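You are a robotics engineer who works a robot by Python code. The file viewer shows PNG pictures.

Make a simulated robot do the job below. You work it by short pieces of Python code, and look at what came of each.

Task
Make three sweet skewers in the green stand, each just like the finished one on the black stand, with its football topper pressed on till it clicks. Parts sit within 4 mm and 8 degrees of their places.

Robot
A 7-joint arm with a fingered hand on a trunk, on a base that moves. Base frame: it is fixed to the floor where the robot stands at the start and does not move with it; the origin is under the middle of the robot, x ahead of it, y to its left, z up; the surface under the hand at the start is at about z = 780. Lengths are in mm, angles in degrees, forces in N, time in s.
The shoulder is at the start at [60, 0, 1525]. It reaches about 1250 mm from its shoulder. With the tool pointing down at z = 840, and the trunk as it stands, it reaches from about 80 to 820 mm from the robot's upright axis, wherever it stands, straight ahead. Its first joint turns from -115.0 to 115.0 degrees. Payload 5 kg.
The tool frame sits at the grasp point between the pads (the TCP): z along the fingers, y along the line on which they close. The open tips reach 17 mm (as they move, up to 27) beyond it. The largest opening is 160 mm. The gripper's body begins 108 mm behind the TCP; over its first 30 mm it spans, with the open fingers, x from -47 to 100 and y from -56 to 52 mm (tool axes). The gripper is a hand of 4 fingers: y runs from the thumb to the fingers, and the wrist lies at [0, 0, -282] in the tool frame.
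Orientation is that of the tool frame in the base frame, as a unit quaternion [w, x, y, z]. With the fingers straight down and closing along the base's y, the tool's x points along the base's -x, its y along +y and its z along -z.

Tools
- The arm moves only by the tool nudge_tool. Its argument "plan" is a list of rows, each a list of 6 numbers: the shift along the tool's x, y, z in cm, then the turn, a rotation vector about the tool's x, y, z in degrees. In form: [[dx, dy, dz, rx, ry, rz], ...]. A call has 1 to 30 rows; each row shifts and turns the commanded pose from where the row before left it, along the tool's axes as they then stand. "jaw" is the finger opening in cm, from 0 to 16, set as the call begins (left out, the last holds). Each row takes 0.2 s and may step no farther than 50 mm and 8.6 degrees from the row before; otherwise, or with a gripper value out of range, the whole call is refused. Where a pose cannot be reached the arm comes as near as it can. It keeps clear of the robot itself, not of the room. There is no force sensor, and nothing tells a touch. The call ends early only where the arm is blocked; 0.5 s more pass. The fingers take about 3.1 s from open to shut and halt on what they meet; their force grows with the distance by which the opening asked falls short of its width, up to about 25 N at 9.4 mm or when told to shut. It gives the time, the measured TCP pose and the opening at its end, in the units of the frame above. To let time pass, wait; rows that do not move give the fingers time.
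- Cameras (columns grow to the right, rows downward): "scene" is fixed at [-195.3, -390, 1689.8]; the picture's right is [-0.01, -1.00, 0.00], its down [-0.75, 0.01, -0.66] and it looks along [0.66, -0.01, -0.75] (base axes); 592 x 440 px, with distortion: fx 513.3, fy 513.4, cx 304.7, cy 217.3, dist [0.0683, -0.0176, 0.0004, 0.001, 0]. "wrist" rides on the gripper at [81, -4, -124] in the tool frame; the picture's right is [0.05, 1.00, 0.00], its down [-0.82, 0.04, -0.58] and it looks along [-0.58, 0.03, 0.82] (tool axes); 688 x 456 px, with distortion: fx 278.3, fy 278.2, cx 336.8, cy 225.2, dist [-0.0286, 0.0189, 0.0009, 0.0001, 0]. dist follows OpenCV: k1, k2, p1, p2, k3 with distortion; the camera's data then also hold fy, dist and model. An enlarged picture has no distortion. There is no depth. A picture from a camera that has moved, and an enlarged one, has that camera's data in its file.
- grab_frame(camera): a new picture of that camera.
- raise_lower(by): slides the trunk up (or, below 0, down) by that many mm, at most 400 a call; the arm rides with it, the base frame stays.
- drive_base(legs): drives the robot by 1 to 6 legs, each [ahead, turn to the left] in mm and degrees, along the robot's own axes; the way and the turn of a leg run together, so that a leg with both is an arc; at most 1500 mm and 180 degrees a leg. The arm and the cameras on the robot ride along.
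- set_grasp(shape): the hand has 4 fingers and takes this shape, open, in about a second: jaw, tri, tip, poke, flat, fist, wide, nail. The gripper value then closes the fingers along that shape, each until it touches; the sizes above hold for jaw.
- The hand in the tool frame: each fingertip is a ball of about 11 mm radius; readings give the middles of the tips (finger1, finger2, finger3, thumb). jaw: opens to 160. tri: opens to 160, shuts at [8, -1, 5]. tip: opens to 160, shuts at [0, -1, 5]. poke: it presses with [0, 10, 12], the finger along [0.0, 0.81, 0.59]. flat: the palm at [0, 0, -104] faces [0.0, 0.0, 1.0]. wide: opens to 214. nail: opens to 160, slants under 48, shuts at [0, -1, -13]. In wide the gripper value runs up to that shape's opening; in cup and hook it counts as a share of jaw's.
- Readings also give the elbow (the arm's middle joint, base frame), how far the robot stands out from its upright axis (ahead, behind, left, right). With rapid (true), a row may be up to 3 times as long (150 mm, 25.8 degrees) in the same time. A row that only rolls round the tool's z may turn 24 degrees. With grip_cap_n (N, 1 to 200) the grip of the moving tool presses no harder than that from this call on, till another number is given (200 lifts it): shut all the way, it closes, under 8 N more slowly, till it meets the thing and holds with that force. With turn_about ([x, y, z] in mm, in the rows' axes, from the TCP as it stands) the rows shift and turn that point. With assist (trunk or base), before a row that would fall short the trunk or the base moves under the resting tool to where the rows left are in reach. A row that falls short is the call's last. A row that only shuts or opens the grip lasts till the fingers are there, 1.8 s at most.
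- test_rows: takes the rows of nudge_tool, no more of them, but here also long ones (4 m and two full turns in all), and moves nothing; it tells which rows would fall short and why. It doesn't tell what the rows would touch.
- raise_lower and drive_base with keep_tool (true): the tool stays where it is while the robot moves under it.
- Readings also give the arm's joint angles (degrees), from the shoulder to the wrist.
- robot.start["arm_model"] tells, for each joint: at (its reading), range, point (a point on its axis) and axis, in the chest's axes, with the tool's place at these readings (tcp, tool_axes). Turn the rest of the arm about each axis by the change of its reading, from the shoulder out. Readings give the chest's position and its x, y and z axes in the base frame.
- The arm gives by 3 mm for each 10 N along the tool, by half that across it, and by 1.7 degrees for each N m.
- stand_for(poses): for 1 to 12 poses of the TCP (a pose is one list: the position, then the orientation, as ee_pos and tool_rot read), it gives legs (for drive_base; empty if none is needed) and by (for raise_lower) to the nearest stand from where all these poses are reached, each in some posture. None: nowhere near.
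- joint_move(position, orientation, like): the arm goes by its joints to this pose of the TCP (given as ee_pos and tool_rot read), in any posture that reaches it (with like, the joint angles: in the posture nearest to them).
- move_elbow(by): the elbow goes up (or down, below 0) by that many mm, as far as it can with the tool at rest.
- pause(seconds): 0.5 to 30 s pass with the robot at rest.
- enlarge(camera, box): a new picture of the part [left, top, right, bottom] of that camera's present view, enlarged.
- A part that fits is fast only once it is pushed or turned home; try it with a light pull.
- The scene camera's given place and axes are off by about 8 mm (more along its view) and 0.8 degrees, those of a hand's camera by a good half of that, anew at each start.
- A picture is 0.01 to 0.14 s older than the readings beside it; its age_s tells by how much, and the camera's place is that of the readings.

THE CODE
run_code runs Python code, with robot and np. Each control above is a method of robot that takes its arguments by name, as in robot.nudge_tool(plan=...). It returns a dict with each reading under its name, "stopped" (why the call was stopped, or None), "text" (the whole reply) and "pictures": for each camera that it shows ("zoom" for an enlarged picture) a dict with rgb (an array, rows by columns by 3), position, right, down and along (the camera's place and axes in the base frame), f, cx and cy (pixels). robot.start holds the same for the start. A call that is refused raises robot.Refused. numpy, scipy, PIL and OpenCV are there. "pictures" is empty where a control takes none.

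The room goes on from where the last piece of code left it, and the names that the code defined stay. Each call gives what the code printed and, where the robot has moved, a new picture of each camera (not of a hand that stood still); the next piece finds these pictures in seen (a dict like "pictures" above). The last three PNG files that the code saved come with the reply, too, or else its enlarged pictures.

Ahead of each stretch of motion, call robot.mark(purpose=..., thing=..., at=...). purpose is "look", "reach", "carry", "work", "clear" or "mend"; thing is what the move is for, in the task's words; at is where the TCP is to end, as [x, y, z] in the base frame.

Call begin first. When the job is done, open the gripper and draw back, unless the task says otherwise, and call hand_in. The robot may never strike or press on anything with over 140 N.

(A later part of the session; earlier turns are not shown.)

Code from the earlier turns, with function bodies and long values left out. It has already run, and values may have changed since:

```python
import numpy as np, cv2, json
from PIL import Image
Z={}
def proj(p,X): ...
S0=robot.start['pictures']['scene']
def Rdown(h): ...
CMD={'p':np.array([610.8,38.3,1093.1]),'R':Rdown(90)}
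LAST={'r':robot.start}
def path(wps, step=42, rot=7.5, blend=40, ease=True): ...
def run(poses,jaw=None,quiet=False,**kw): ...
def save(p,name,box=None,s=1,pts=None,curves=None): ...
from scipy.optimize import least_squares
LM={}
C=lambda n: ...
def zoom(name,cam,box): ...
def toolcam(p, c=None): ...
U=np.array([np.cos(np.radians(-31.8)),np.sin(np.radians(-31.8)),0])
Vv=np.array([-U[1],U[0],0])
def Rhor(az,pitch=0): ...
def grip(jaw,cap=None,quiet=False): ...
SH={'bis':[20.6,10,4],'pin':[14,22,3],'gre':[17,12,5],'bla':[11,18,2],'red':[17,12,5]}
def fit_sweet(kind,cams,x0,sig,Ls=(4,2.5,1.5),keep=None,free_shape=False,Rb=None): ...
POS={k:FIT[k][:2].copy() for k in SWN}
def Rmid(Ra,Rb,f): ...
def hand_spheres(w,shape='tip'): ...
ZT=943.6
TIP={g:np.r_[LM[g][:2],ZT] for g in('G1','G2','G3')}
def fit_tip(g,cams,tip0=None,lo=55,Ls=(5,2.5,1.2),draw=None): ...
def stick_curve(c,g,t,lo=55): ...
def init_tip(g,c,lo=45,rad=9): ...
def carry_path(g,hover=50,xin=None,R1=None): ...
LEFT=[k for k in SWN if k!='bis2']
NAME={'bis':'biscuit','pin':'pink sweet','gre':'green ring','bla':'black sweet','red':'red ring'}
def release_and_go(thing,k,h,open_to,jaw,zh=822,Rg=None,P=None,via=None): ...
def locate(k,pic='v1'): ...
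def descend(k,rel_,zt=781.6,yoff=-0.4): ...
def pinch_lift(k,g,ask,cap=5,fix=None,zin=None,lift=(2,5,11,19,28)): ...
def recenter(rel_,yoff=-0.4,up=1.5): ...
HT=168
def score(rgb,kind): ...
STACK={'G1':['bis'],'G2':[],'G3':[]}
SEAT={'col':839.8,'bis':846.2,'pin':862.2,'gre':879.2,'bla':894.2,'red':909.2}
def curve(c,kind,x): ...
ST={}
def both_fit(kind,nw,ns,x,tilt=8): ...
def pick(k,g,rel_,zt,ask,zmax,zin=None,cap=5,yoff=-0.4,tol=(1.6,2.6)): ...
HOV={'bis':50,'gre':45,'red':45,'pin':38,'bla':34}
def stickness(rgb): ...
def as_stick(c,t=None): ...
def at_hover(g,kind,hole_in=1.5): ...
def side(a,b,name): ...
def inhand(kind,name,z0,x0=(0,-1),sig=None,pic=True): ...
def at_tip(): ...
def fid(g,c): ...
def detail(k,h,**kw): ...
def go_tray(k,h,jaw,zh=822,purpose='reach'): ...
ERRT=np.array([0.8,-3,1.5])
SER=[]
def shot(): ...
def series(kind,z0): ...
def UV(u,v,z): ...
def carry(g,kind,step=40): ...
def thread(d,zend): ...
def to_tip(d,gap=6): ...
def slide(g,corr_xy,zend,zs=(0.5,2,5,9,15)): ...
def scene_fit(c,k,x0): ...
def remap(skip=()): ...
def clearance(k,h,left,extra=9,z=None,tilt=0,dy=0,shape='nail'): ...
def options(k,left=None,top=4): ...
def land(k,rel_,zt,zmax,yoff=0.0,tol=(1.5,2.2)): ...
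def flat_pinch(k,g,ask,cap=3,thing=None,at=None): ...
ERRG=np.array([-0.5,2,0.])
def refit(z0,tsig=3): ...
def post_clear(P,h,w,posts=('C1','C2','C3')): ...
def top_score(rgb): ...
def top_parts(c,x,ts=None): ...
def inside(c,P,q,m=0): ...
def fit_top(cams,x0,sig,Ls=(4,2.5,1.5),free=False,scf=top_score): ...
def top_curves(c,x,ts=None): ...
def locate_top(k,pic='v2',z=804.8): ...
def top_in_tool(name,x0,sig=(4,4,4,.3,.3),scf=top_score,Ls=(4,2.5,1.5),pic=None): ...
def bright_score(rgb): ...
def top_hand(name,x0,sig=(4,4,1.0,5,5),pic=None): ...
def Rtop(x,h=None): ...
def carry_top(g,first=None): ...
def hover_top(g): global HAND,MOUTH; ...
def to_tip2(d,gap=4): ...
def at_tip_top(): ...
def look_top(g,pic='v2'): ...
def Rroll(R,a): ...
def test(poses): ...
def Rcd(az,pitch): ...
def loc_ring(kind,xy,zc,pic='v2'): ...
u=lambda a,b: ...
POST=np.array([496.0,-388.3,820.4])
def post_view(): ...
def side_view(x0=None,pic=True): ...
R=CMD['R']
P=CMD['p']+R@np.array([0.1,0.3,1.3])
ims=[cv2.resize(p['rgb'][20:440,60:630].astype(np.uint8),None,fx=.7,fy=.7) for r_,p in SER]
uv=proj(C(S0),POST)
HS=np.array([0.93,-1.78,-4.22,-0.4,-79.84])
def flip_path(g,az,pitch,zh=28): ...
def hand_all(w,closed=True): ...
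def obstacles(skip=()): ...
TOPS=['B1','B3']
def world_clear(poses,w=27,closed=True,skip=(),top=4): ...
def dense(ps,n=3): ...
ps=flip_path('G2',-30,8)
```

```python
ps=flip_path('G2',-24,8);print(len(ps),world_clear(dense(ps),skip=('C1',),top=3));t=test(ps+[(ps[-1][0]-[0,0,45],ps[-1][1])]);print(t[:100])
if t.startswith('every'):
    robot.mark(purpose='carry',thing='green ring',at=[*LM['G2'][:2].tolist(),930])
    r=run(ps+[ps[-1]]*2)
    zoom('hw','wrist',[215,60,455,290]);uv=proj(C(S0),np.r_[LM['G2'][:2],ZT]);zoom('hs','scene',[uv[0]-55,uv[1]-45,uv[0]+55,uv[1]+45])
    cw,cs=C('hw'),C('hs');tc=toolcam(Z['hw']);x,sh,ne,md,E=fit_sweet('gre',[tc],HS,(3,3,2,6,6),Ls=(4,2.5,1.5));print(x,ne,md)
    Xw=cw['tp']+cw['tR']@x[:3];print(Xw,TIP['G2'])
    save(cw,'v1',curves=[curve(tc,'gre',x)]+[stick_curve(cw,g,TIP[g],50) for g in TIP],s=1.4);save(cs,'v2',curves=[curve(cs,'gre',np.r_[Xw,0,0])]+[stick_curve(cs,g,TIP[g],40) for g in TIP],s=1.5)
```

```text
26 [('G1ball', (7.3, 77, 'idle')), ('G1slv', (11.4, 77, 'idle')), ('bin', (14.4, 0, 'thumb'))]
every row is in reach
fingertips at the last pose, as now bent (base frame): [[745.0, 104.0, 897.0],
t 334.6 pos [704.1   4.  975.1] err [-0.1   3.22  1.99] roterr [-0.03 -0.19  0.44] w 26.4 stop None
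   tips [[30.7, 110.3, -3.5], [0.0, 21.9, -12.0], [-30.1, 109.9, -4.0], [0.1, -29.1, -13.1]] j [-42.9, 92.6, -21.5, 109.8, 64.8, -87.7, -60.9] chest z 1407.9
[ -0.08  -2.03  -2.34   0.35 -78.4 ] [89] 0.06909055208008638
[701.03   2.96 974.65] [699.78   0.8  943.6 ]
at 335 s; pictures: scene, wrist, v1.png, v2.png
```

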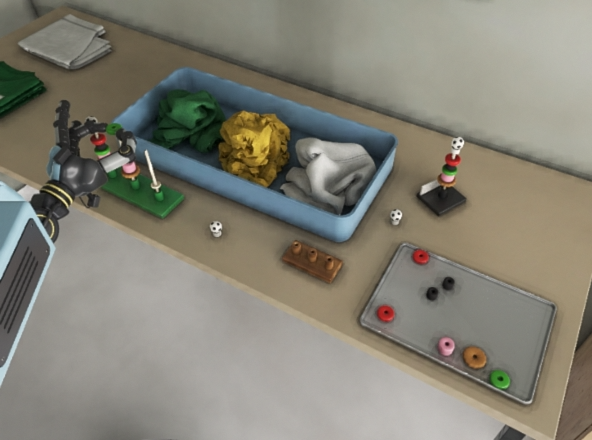

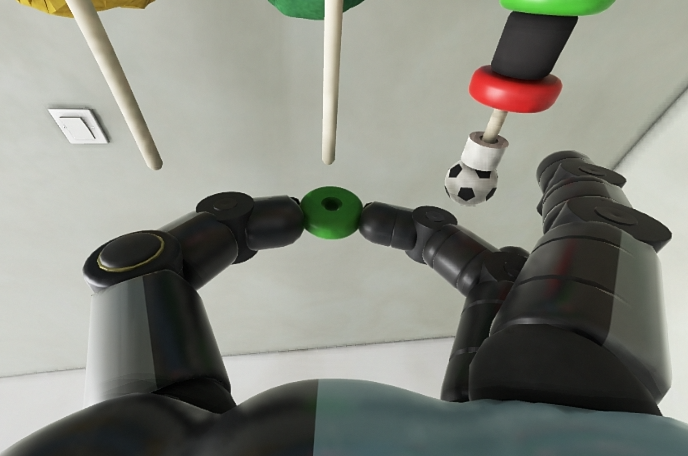

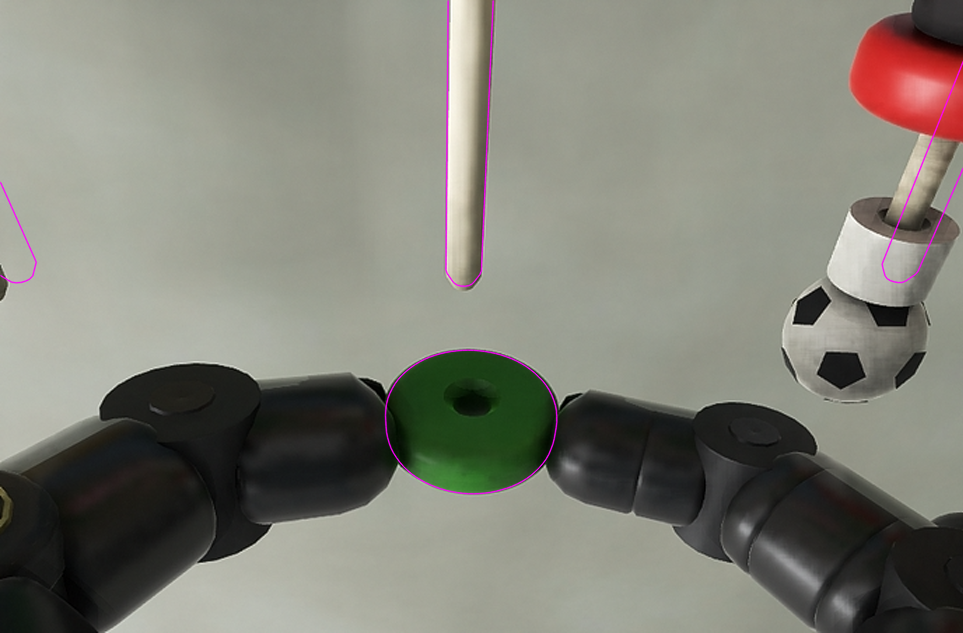

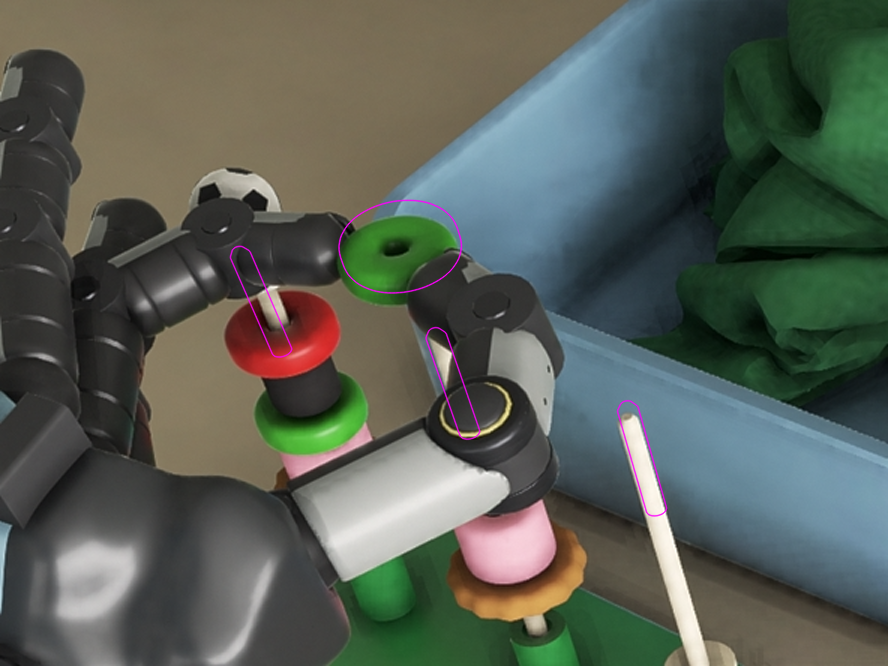

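```python
def warm(c):
    q=dict(c);f=c['rgb'].astype(float);s=np.clip((f[...,0]-f[...,2]-9)*6+60,0,255);q['rgb']=np.dstack([s,s,s]);return q
zoom('hw2','wrist',[110,20,530,290]);cw2=C('hw2')
t3s,ne,md=fit_tip('G3',[as_stick(cs)],init_tip('G3',as_stick(cs),40,rad=8),lo=40,Ls=(2,1.2));print('G3 scene',t3s,ne,md)
xs,sh,ne,md,E=fit_sweet('gre',[cs],[*(Xw-[2,0,2]),0,0],[4,4,.01,2,2],Ls=(5,2.5,1.5));print('ring scene',xs,ne,md)
save(cs,'v2',curves=[curve(cs,'gre',xs),stick_curve(cs,'G3',t3s,40)],s=1.5)
save(cw2,'v1',curves=[stick_curve(cw2,'G3',t3s,50),stick_curve(cw2,'G2',TIP['G2'],50)],s=1.8)
Image.fromarray(warm(cw2)['rgb'].astype(np.uint8)).save('v3.png')
```

```text
G3 scene [659.56 -64.21 943.6 ] [134] 0.07752637086129144
ring scene [697.09   3.02 972.65   0.11   3.36] [68] 0.0716345410568142
at 335 s; pictures: v2.png, v1.png, v3.png
```

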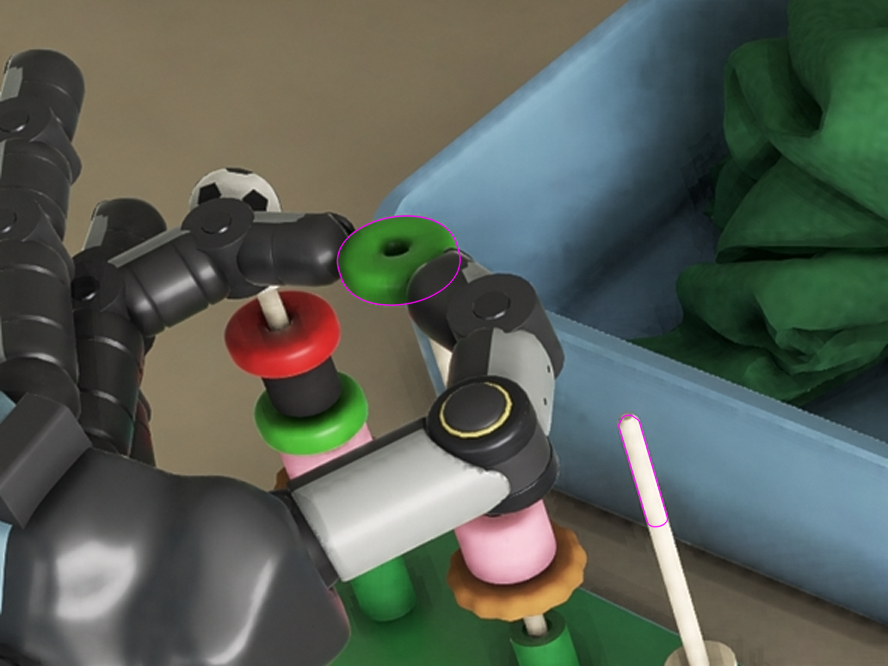

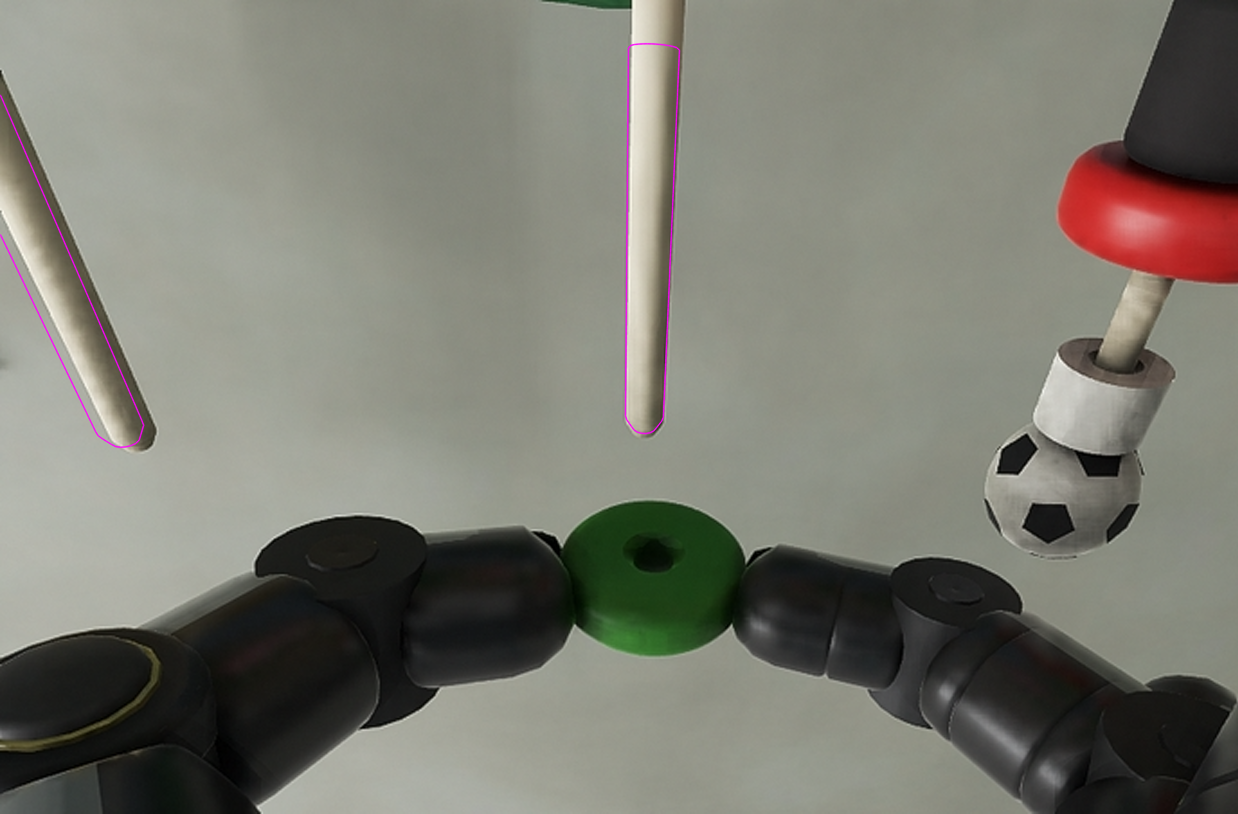

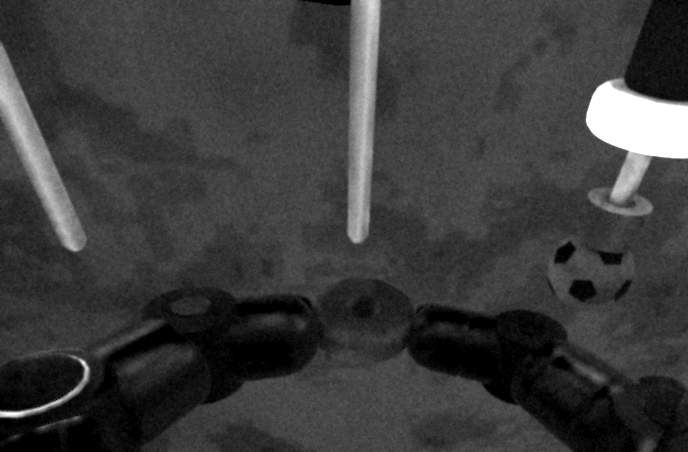

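```python
def tips_by_wrist(c,gs):
    out={}
    for g,t0 in gs.items():
        t,ne,md=fit_tip(g,[warm(c)],t0,lo=45,Ls=(4,2,1.2));out[g]=t;print(g,'by wrist',t[:2],ne,round(md,2))
    return out
def joint_offset(cw,cs,tw,ts,xh,xs,g,zprior=-3.9):
    # unknown: hand shift e(3), depth of the ring along the wrist ray, tips xy
    tc=toolcam(Z['hw']);o=tc['position'];v=(xh[:3]-o)/(xh[2]-o[2]);gs=list(tw)
    def ang(c,P,Q,pos=None):
        pos=c['position'] if pos is None else pos;a=Q-c['position'];D=np.linalg.norm(a);a/=D;b=P-pos;b/=np.linalg.norm(b);return (b-a)*D
    def un(y):
        e=y[:3];ring=cw['tp']+e+cw['tR']@(o+v*(y[3]-o[2]));return e,ring,{k:np.r_[y[4+2*i:6+2*i],ZT] for i,k in enumerate(gs)}
    def res(y):
        e,ring,T_=un(y);r=[e/2.0,[(y[3]-zprior)/0.7],ang(cs,ring,xs[:3])/0.5]
        for k in gs:
            r.append(ang(cw,T_[k],tw[k],cw['position']+e)/0.5)
            r.append(ang(cs,T_[k],ts[k])/0.5 if k in ts else (T_[k]-TIP[k])/4)
        return np.concatenate(r)
    s=least_squares(res,np.r_[0,0,0,zprior,np.concatenate([tw[k][:2] for k in gs])]);e,ring,T_=un(s.x)
    print('e',e,'zin',s.x[3].round(2),'ring',ring,{k:t[:2] for k,t in T_.items()},'cost',round(s.cost,2));return e,ring,T_,o+v*(s.x[3]-o[2])
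tw=tips_by_wrist(cw2,{'G2':TIP['G2'],'G3':t3s})
e,ring,T_,rin=joint_offset(cw,cs,tw,{'G3':t3s},x,xs,'G2');d=T_['G2']-ring;print(d,rin)
```

```text
G2 by wrist [698.8    1.43] [143] 0.08
G3 by wrist [659.67 -61.64] [114] 0.09
e [-1.37 -0.12 -1.42] zin -4.1 ring [698.21   3.46 971.86] {'G2': array([699.61,   0.34]), 'G3': array([659.64, -64.16])} cost 0.57
[  1.4   -3.12 -28.26] [ 1.04 -2.04 -4.1 ]
at 335 s; pictures: none, as the robot has not moved
```

```python
TIP['G2']=T_['G2'];TIP['G3']=T_['G3'];HS[:3]=rin
R=CMD['R'];p0=CMD['p'].copy();dd=d+[0,0,10]
r=run([(p0+dd*[min(1,f*2),min(1,f*2),f],R) for f in (0.2,0.55,0.85,1,1,1)])
def side_check(g,others=('G3',)):
    zoom('hw','wrist',[255,110,415,270]);zoom('hw2','wrist',[110,20,530,290]);uv=proj(C(S0),np.r_[LM[g][:2],ZT]);zoom('hs','scene',[uv[0]-55,uv[1]-45,uv[0]+55,uv[1]+45])
    cw,cw2,cs=C('hw'),C('hw2'),C('hs');tc=toolcam(Z['hw']);x,sh,ne,md,E=fit_sweet('gre',[tc],HS,(3,3,.3,6,6),Ls=(4,2.5,1.5));print('in hand',x,ne,round(md,2))
    Xw=cw['tp']+cw['tR']@x[:3]
    xs,sh,ne,md,E=fit_sweet('gre',[cs],[*(Xw+EH),0,0],[4,4,.01,2,2],Ls=(5,2.5,1.5));print('ring scene',xs,ne,round(md,2))
    tw=tips_by_wrist(cw2,{k:TIP[k] for k in (g,)+tuple(others)})
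    e,ring,T_,rin=joint_offset(cw,cs,tw,{k:TIP[k] for k in others},x,xs,g,HS[2])
    a=save(cw,None,curves=[curve(tc,'gre',x),stick_curve(cw,g,tw[g],45)]);b=save(cs,None,curves=[curve(cs,'gre',xs),stick_curve(cs,g,T_[g],35)])
    side(a[:,130:560],b[:,60:500],'v1');return T_[g]-ring
EH=e.copy();d=side_check('G2');print(d)
```

```text
t 335.9 pos [701.4  -0.3 954.3] err [-4.21  2.05 -0.54] roterr [ 0.05 -0.21  0.37] w 26.4 stop None
   tips [[30.7, 110.3, -3.5], [0.0, 21.9, -12.0], [-30.1, 109.9, -4.0], [0.1, -29.1, -13.1]] j [-42.3, 94.8, -21.1, 107.7, 65.1, -88.0, -60.8] chest z 1407.9
in hand [  0.99  -1.91  -4.05   0.61 -79.72] [75] 0.05
ring scene [697.23  -0.6  951.24   0.05   2.49] [69] 0.07
G2 by wrist [699.04   0.67] [141] 0.06
G3 by wrist [659.2  -63.13] [140] 0.14
e [-0.2  -0.17 -0.76] zin -4.22 ring [696.68  -0.82 951.78] {'G2': array([699.74,   0.14]), 'G3': array([659.58, -64.19])} cost 0.11
[ 3.06  0.96 -8.18]
at 336 s; pictures: scene, wrist, v1.png
```

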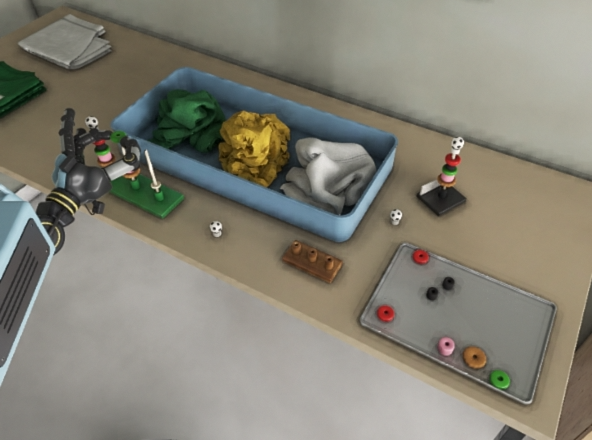

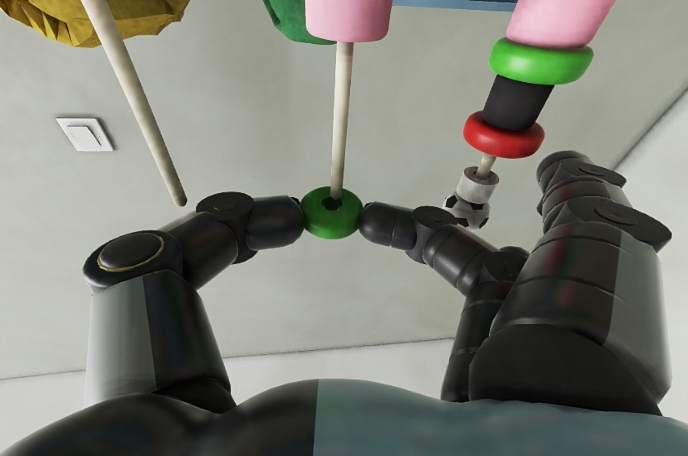

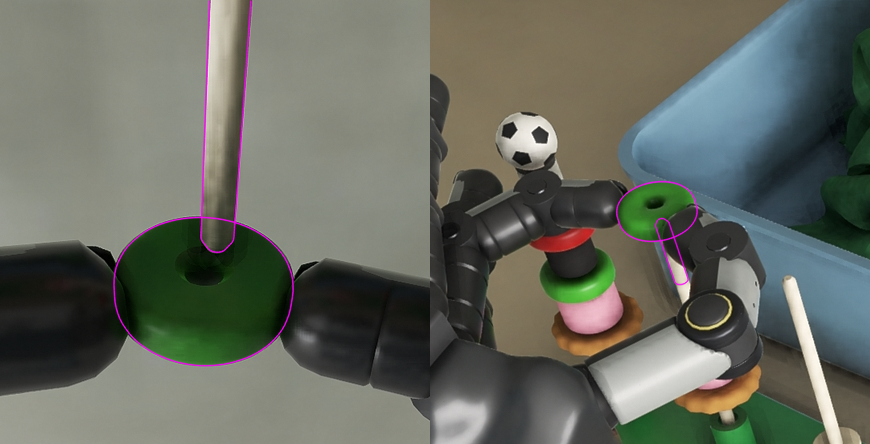

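```python
R=CMD['R'];P=CMD['p']+[2.8,0.9,0.3]
r=run([(P,R)]*3);EH=np.array([-0.3,0,-0.8]);d=side_check('G2');print(d)
```

```text
t 336.6 pos [705.9   0.7 955.1] err [-2.51  2.15 -0.04] roterr [ 0.05 -0.21  0.37] w 26.4 stop None
   tips [[30.7, 110.3, -3.5], [0.0, 21.9, -12.0], [-30.1, 109.9, -4.0], [0.1, -29.1, -13.1]] j [-42.3, 94.7, -21.2, 107.4, 65.0, -87.8, -61.1] chest z 1407.9
in hand [  0.98  -1.9   -4.03   0.59 -79.64] [77] 0.05
ring scene [698.7   -0.09 952.71   0.32   2.76] [70] 0.08
G2 by wrist [699.98   1.28] [141] 0.17
G3 by wrist [660.53 -62.03] [141] 0.11
e [-1.64 -0.28 -1.28] zin -4.26 ring [699.59   0.21 952.05] {'G2': array([699.84,   0.36]), 'G3': array([659.8 , -64.04])} cost 0.65
[ 0.24  0.15 -8.45]
at 337 s; pictures: scene, wrist, v1.png
```

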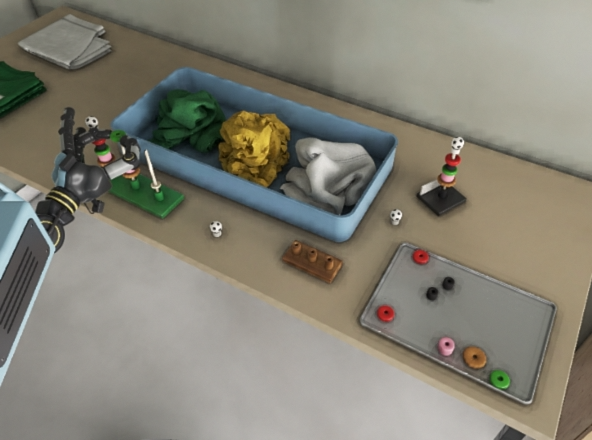

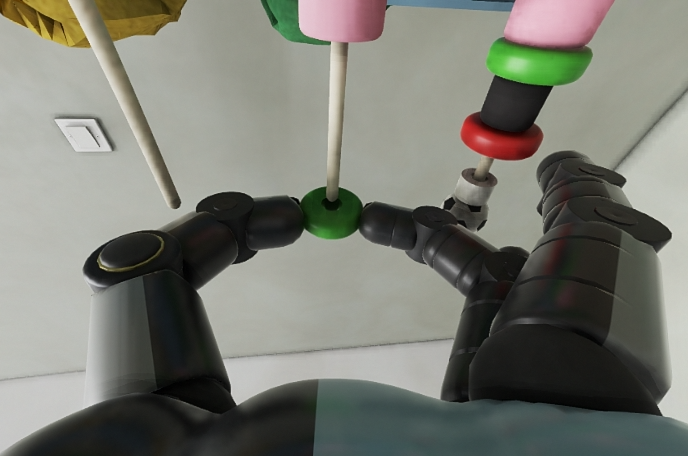

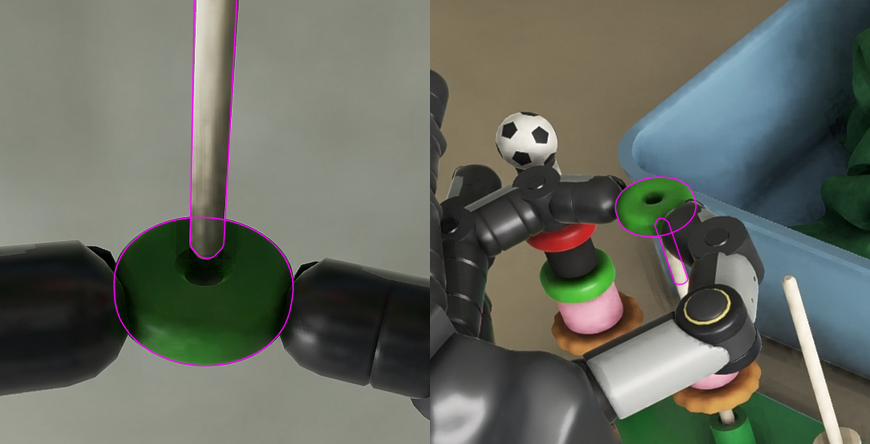

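```python
R=CMD['R'];p0=CMD['p']+[0.3,0.1,0]
r=run([(p0-[0,0,z],R) for z in (1,3,6,10,15,20,22,22)])
uv=proj(C(S0),np.r_[LM['G2'][:2],ZT-15]);zoom('hs','scene',[uv[0]-60,uv[1]-45,uv[0]+50,uv[1]+45]);save(Z['hs'],'v1',s=1.4)
```

```text
t 338.4 pos [704.5   1.  932. ] err [-4.21  2.35 -1.14] roterr [ 0.05 -0.21  0.37] w 26.4 stop None
   tips [[30.7, 110.3, -3.5], [0.0, 21.9, -12.0], [-30.1, 109.9, -4.0], [0.1, -29.1, -13.1]] j [-41.9, 96.9, -20.7, 104.7, 65.7, -88.0, -61.8] chest z 1407.9
at 338 s; pictures: scene, wrist, v1.png
```

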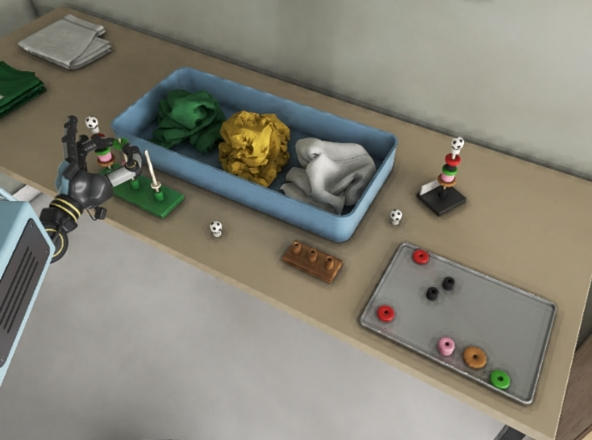

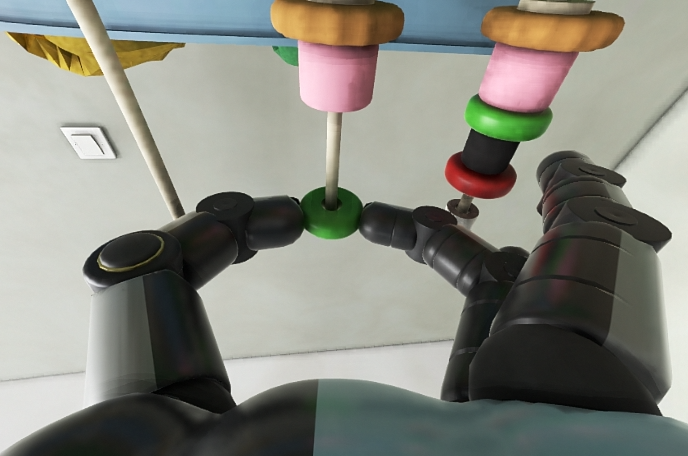

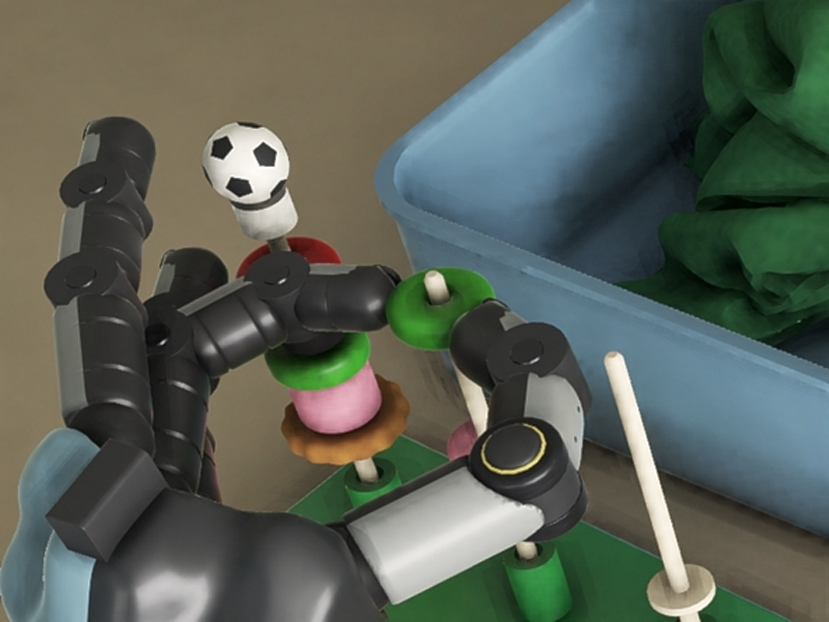

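```python
STACK['G2'].append('gre')
remap()
for k in LEFT: options(k)
def unflip_path(k,h,az0,zh=822):
    p0=CMD['p'].copy();R0=CMD['R'];H=np.r_[POS[k],zh]-ERRT;az1=h+90-360
    Rf=lambda f:Rroll(Rhor(az0+(az1-az0)*f,8-98*f),-180*(1-f))
    b=p0-U*62+[0,0,6]
    wps=[(b,R0),(UV(505,250,965),Rf(.2)),(UV(530,90,960),Rf(.42)),(UV(580,-80,945),Rf(.64)),(H*0.75+0.25*UV(580,-80,0)+[0,0,0.25*zh+85],Rf(.87)),(H+[0,0,40],Rf(1)),(H,Rf(1))]
    return path(wps,step=46,rot=8.4,blend=30)
ps=unflip_path('black1',232,-24);print(len(ps),world_clear(dense(ps),w=32,closed=False,top=5));print(test(ps[:29])[:300])
print([np.round([p@U,p@Vv,p[2]]) for p,_ in ps])
```

```text
bis3 [-0.32 -2.31]; pink3 [-0.64 -2.42]; black1 [-0.31 -2.06]; black2 [-0.25 -2.01]; red1 [ 0.02 -1.7 ]; red2 [ 0.36 -2.06]; green3 [-0.57 -2.57]; 
tray turned 0.05 moved [-0.24 -2.16] resid 0.7
bis3 ['98:-0.4/4.9', '194:-2.6/17.3', '276:-2.9/0.9', '114:-4.5/30.1']
pink3 ['208:1.6/2.8', '224:-0.7/-0.4', '100:-0.7/17.8', '274:-0.7/27.8']
black1 ['238:17.7/22.4', '192:11.6/9.0', '222:9.4/35.6', '262:5.3/3.2']
black2 ['236:20.4/22.9', '252:12.9/32.9', '268:3.5/5.3', '180:14.0/-1.9']
red1 ['260:-3.8/-3.5', '220:-3.9/13.8', '244:-4.5/6.9', '94:-6.7/23.3']
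red2 ['108:-0.3/50.2', '182:-1.6/30.4', '124:-2.7/37.8', '288:-3.4/1.7']
green3 ['250:-2.2/39.8', '266:-6.4/26.6', '234:-7.8/42.2', '206:-7.9/44.6']
29 [('G3stick', (8.2, 0, 'thumb')), ('G2stick', (13.0, 0, 'thumb')), ('G1red', (14.1, 0, 'fing')), ('G1slv', (17.0, 0, 'fing')), ('G1ball', (17.3, 0, 'fing'))]
every row is in reach
fingertips at the last pose, as now bent (base frame): [[368.0, -805.0, 825.0], [398.0, -717.0, 833.0], [320.0, -768.0, 825.0], [428.0, -677.0, 835.0]]
[array([580., 372., 935.]), array([543., 362., 941.]), array([532., 342., 945.]), array([525., 318., 951.]), array([518., 293., 956.]), array([511., 268., 961.]), array([508., 242., 964.]), array([511., 214., 964.]), array([515., 185., 963.]), array([520., 156., 962.]), array([524., 128., 961.]), array([529.,  99., 960.]), array([536.,  69., 958.]), array([545.,  39., 956.]), array([554.,   9., 953.]), array([563., -21., 950.]), array([571., -51., 948.]), array([582., -81., 944.]), array([ 598., -119.,  938.]), array([ 615., -156.,  932.]), array([ 632., -194.,  925.]), array([ 649., -231.,  919.]), array([ 666., -268.,  912.]), array([ 682., -304.,  903.]), array([ 693., -327.,  892.]), array([ 703., -349.,  879.]), array([ 712., -370.,  865.]), array([ 716., -379.,  836.]), array([ 716., -379.,  820.])]
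at 338 s; pictures: scene, wrist, 596_zoom.png
```

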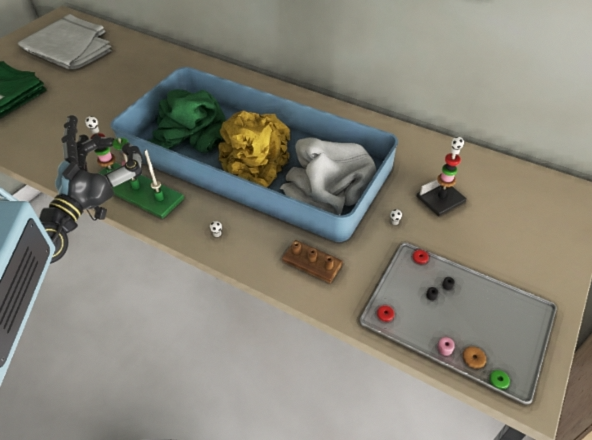

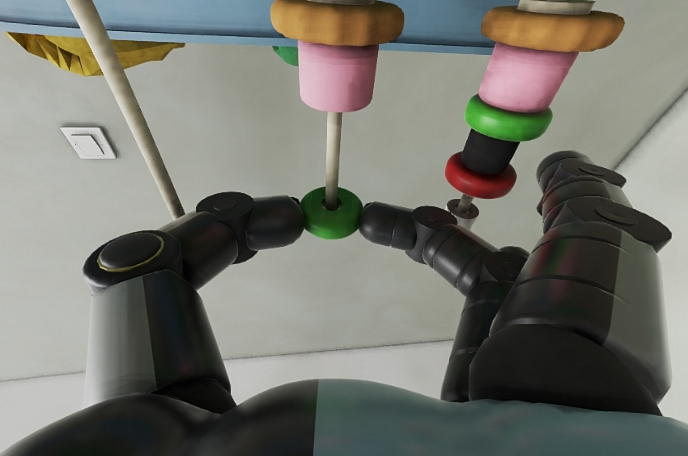

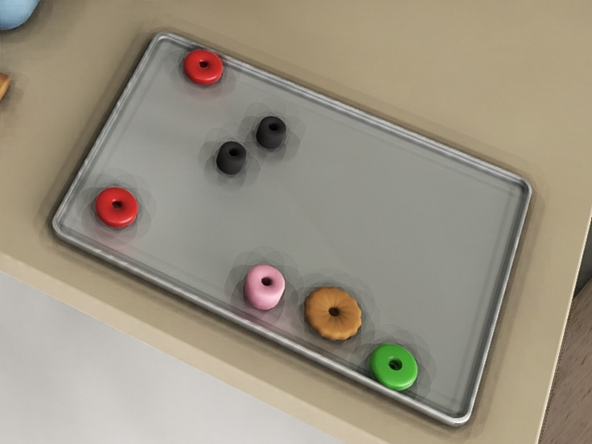

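```python
robot.mark(purpose='clear',thing='green ring',at=[660,25,940])
grip(32,quiet=True)
zoom('rl','wrist',[180,0,500,280]);save(Z['rl'],'v2')
c=C('rl');x,sh,ne,md,E=fit_sweet('gre',[c],[*TIP['G2'][:2],879.2,0,0],[4,4,3,4,4],Ls=(5,2.5,1.5));print(x,ne,md,LAST['r']['gripper_width'])
if ne[0]>35 and abs(x[2]-879)<6:
    ps=unflip_path('black1',236,-24);print(len(ps))
    robot.mark(purpose='reach',thing='black sweet',at=[*POS['black1'].tolist(),783])
    r=run((ps+[ps[-1]]*2)[:30],grip_cap_n=5)
    rel_,ne,md=locate('black1')
    uv=proj(C(S0),np.r_[LM['G2'][:2],890]);zoom('st','scene',[uv[0]-65,uv[1]-55,uv[0]+65,uv[1]+50]);save(Z['st'],'v3')
```

```text
[699.17  -2.32 878.44   0.28  -1.35] [59] 0.02892683390346344 31.5
29
t 347.8 pos [ 414.  -700.4  821.2] err [ 4.74 -1.21  0.7 ] roterr [-0.08  0.14  0.65] w 31.6 stop None
   tips [[29.5, 125.6, -14.6], [0.7, 25.9, -11.7], [-29.8, 124.5, -14.9], [0.1, -29.0, -14.6]] j [80.0, 82.9, 29.8, 68.8, -49.3, 40.9, 88.7] chest z 1411.4
black1 seen at [ 410.97 -703.75] vs map [ 0.91 -1.56] in tool [-0.52  4.49 27.77] [79] 0.08
at 348 s; pictures: scene, wrist, v2.png, v1.png, v3.png
```

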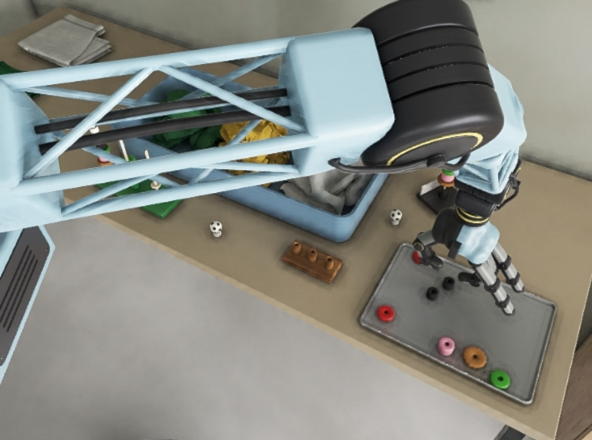

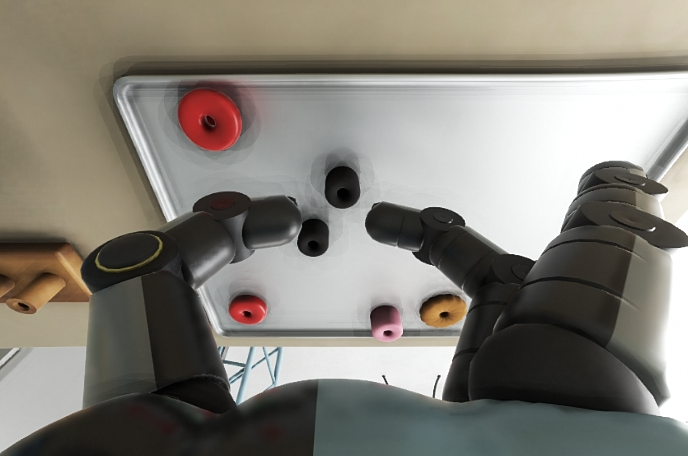

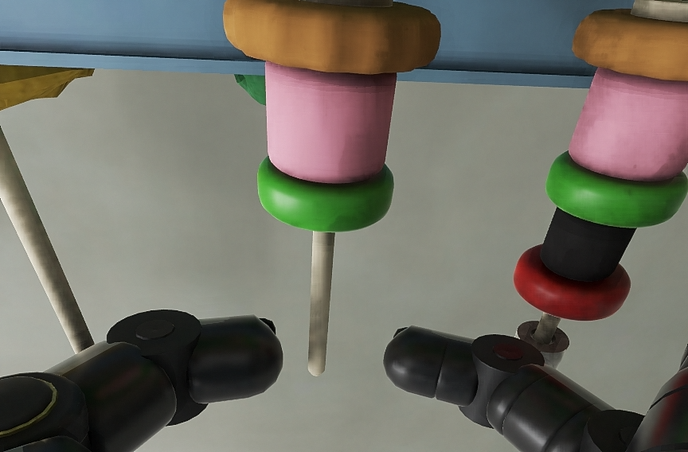

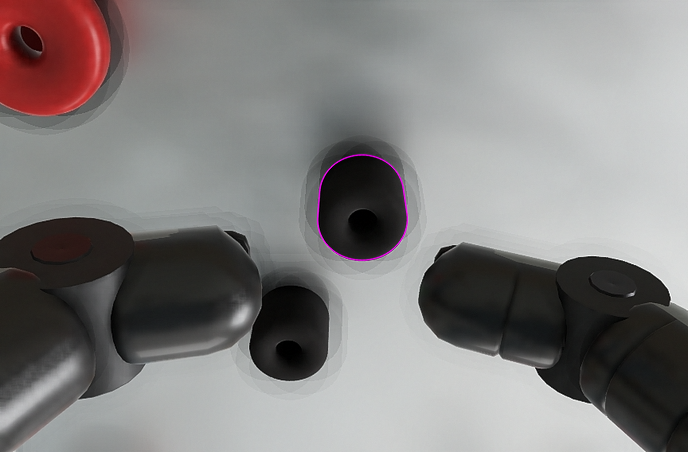

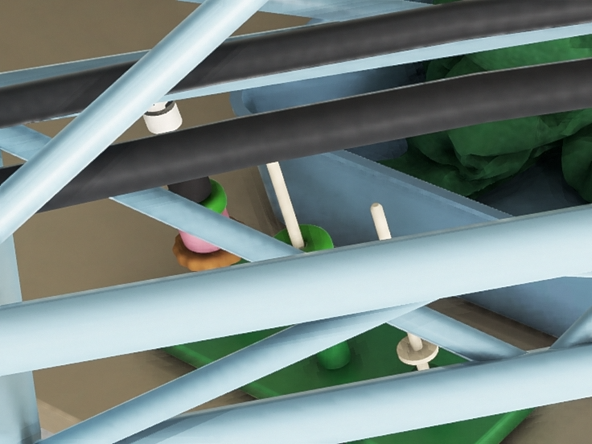

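```python
ok=land('black1',rel_,783.4,785.3,yoff=-0.6);print(ok)
if ok:
    HAND=pinch_lift('black1','G2',11,5,zin=-11);LEFT.remove('black1')
```

```text
t 349.3 pos [ 409.  -703.8  782.6] err [ 3.01 -0.69 -0.1 ] roterr [-0.22  0.07  0.76] w 31.6 stop None
   tips [[29.5, 125.6, -14.6], [0.7, 25.9, -11.7], [-29.8, 124.5, -14.9], [0.1, -29.0, -14.6]] j [79.8, 87.2, 29.7, 64.8, -50.3, 40.2, 87.7] chest z 1411.5
black1 seen at [ 411.07 -703.87] vs map [ 1.01 -1.69] in tool [  1.84  -1.03 -10.98] [72] 0.07
t 350.0 pos [ 409.1 -704.6  782.2] err [ 1.35 -0.81 -0.5 ] roterr [-0.22  0.07  0.76] w 31.6 stop None
   tips [[29.5, 125.6, -14.6], [0.7, 25.9, -11.7], [-29.8, 124.5, -14.9], [0.1, -29.0, -14.6]] j [79.7, 87.3, 29.7, 64.4, -50.1, 40.4, 87.5] chest z 1411.6
black1 seen at [ 410.24 -703.68] vs map [ 0.18 -1.49] in tool [  0.42  -1.35 -11.37] [71] 0.06
True
t 351.3 pos [ 408.9 -705.5  784. ] err [ 1.15 -1.71  1.3 ] roterr [-0.51  0.28  0.76] w 18.8 stop None
   tips [[29.6, 115.7, -7.3], [0.3, 18.6, -11.0], [-29.7, 116.6, -6.9], [0.4, -23.0, -13.8]] j [79.5, 87.1, 29.4, 64.5, -50.4, 40.2, 87.9] chest z 1411.6
t 352.8 pos [ 410.2 -705.1  810.1] err [ 2.45 -1.31 -0.6 ] roterr [-0.19  0.18  0.65] w 17.6 stop None
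   tips [[30.9, 101.3, 2.3], [0.3, 18.6, -11.0], [-30.1, 101.3, 1.6], [0.4, -23.0, -13.8]] j [79.9, 84.5, 29.6, 66.8, -49.2, 40.7, 87.7] chest z 1411.5
in hand [  0.02  -1.45 -11.07  -1.06   2.17] [63] 0.12
at 353 s; pictures: scene, wrist, v2.png, v1.png
```

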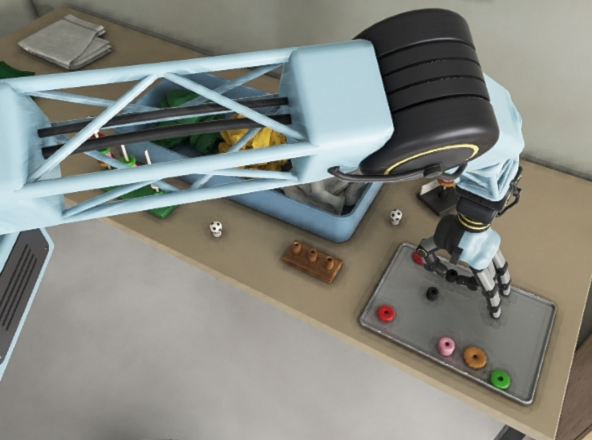

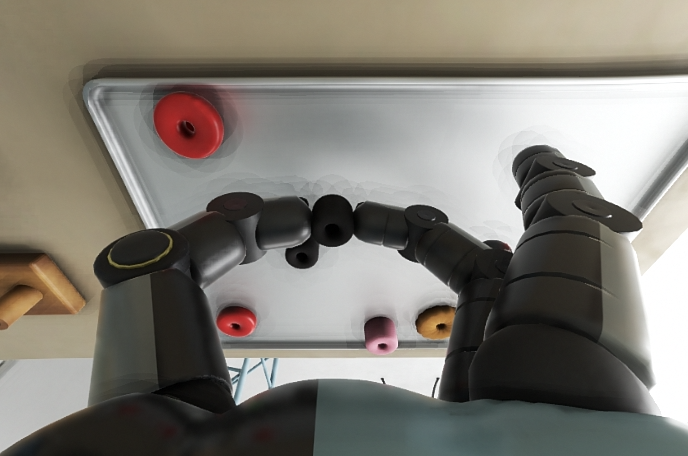

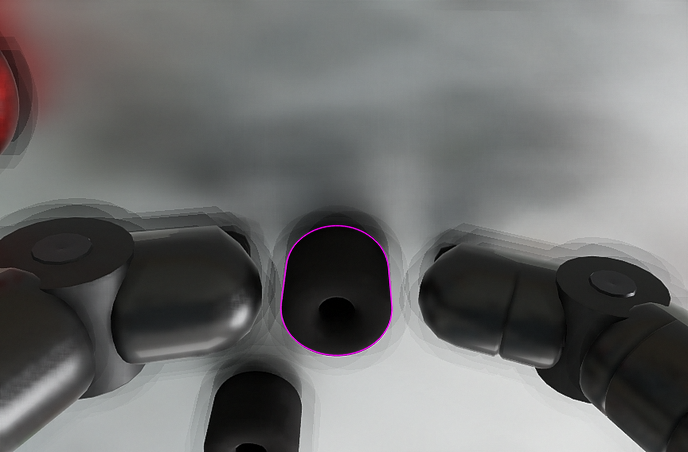

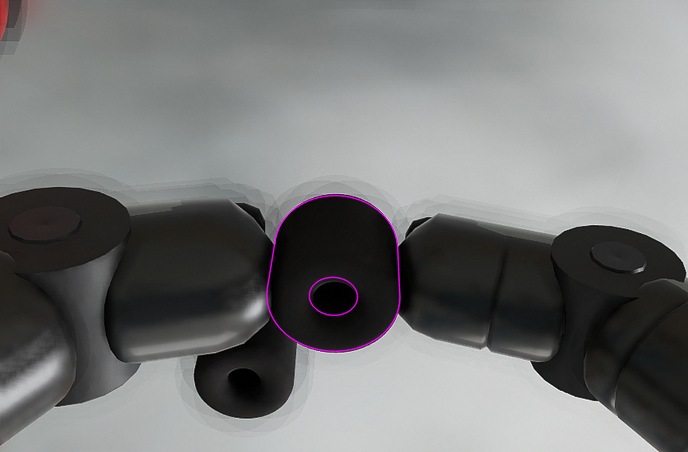

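```python
def carry_path(g,kind,h=None,step=40):
    p0=CMD['p'].copy();R0=CMD['R'];R1=Rdown(HT if h is None else h)
    H=TIP[g]+[0,0,HOV[kind]]-R1@np.r_[HAND[:2],0]-ERRG
    w0=np.r_[p0[:2]+0.06*(UV(600,-120,0)-p0)[:2],845];w1=UV(603,-120,868);w2=UV(597,195,max(H[2],984))
    return path([(w0,Rmid(R0,R1,.04)),(w1,Rmid(R0,R1,.7)),(UV(598,30,890),Rmid(R0,R1,.92)),(w2,R1),(H,R1)],step=step,rot=7,blend=60)
def carry2(g,kind,h=None,step=40,zlow=880):
    ps=carry_path(g,kind,h,step);t=test(ps[1::2]+[ps[-1],(np.r_[ps[-1][0][:2],zlow],ps[-1][1])]).split('\n')[0];wc=world_clear(dense(ps),w=22,top=3);print(len(ps),t,wc)
    if not t.startswith('every') or wc[0][1][0]<4: return None
    robot.mark(purpose='carry',thing=NAME[kind],at=[*LM[g][:2].tolist(),zlow])
    if len(ps)>28: run(ps[:10],quiet=True);ps=ps[10:]
    r=run(ps+[ps[-1]]*2);return at_hover(g,kind)
d=carry2('G2','bla',zlow=886);print(d,ST['agree'])
```

```text
22 every row is in reach [('bin', (2.8, 19, 'thumb')), ('table', (29.6, 0, 'idle')), ('G2stick', (38.3, 65, 'fing'))]
None 0.5355472697444092
at 353 s; pictures: scene, wrist
```

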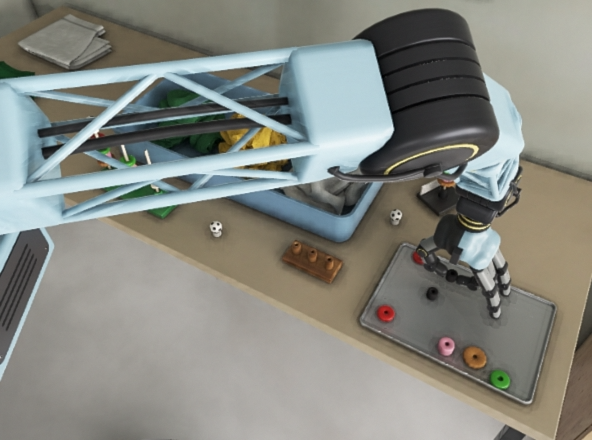

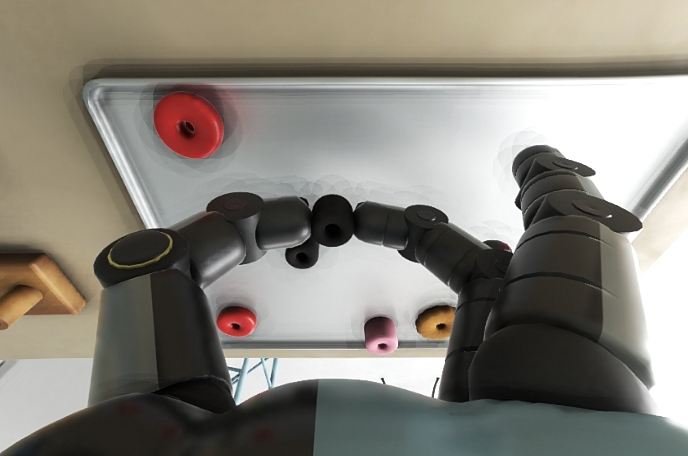

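```python
def carry_path(g,kind,h=None,step=40):
    p0=CMD['p'].copy();R0=CMD['R'];R1=Rdown(HT if h is None else h)
    H=TIP[g]+[0,0,HOV[kind]]-R1@np.r_[HAND[:2],0]-ERRG
    w0=np.r_[p0[:2]+0.06*(UV(600,-120,0)-p0)[:2],848];w1=UV(598,-140,880);w2=UV(597,195,max(H[2],984))
    return path([(w0,Rmid(R0,R1,.04)),(w1,Rmid(R0,R1,.68)),(UV(596,30,900),Rmid(R0,R1,.92)),(w2,R1),(H,R1)],step=step,rot=7,blend=60)
d=carry2('G2','bla',zlow=886);print(d,ST['agree'])
```

```text
22 every row is in reach [('bin', (17.6, 19, 'thumb')), ('table', (29.7, 0, 'idle')), ('G2stick', (38.3, 65, 'fing'))]
t 357.7 pos [695.3   1.2 976.7] err [-3.4   2.54 -0.9 ] roterr [0.   0.   0.39] w 17.5 stop None
   tips [[29.7, 99.9, 1.2], [0.3, 18.6, -11.0], [-30.1, 101.3, 1.6], [0.4, -23.0, -13.8]] j [-16.7, 56.2, -21.5, 105.0, 42.0, 27.0, 157.1] chest z 1410.3
tip by scene [697.84  -2.42] [135] 0.07
tip by wrist [697.16  -1.82] minus scene [-0.68  0.6 ] [125] 0.1
in hand [  0.31  -1.48 -11.15  -0.11   1.98] [62] 0.15
hole [696.65   0.11 980.34] fid gre [698.66  -1.34 879.2   -0.03   0.02] 56 0.08
[  0.5   -2.02 -36.74] 0.9056598312023508
at 358 s; pictures: scene, wrist, v3.png
```

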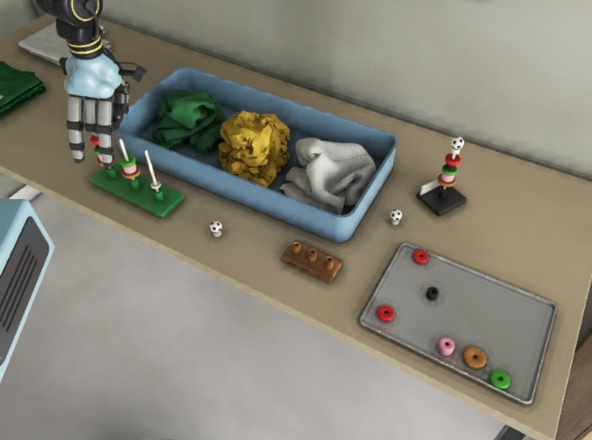

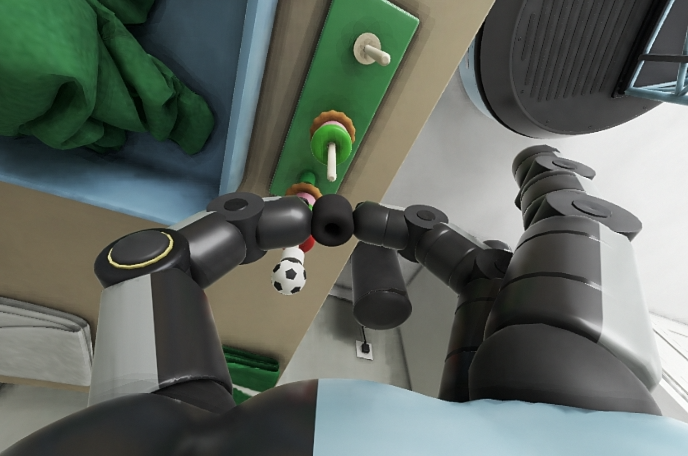

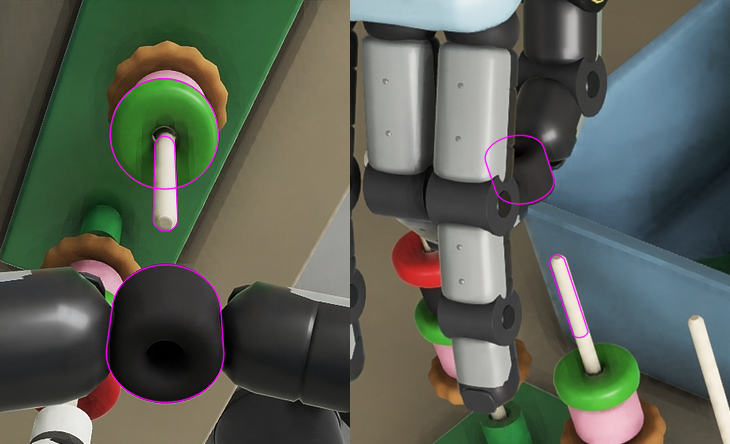

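```python
wc=world_clear([(np.r_[TIP['G2'][:2],z],CMD['R']) for z in range(975,880,-5)],w=31,skip=('G2',),top=6);print(wc)
r=thread(d,886.5)
```

```text
[('G2gre', (4.3, 18, 'fing')), ('G2pin', (15.8, 18, 'fing')), ('bin', (28.8, 18, 'thumb')), ('G2bis', (34.8, 18, 'fing')), ('G3stick', (40.4, 18, 'idle')), ('G1ball', (41.0, 18, 'body'))]
t 359.2 pos [695.9  -2.  944.8] err [-1.93  0.61 -1.58] roterr [0.   0.   0.55] w 17.5 stop None
   tips [[29.7, 99.9, 1.2], [0.3, 18.6, -11.0], [-30.1, 101.3, 1.6], [0.4, -23.0, -13.8]] j [-15.2, 59.1, -19.6, 103.8, 43.4, 24.9, 155.7] chest z 1410.3
by readings [ 0.01  0.87 -4.75] by sight [ 0.91 -0.36 -4.75] 62 0.1
left over [ 0.64  0.01 -4.75]
t 361.6 pos [694.9  -0.7 884.4] err [-4.78  1.31 -3.68] roterr [0.   0.   0.55] w 17.5 stop None
   tips [[29.7, 99.9, 1.2], [0.3, 18.6, -11.0], [-30.1, 101.3, 1.6], [0.4, -23.0, -13.8]] j [-13.3, 65.0, -16.8, 100.5, 45.6, 21.6, 153.9] chest z 1410.3
at 362 s; pictures: scene, wrist, v2.png, v1.png
```

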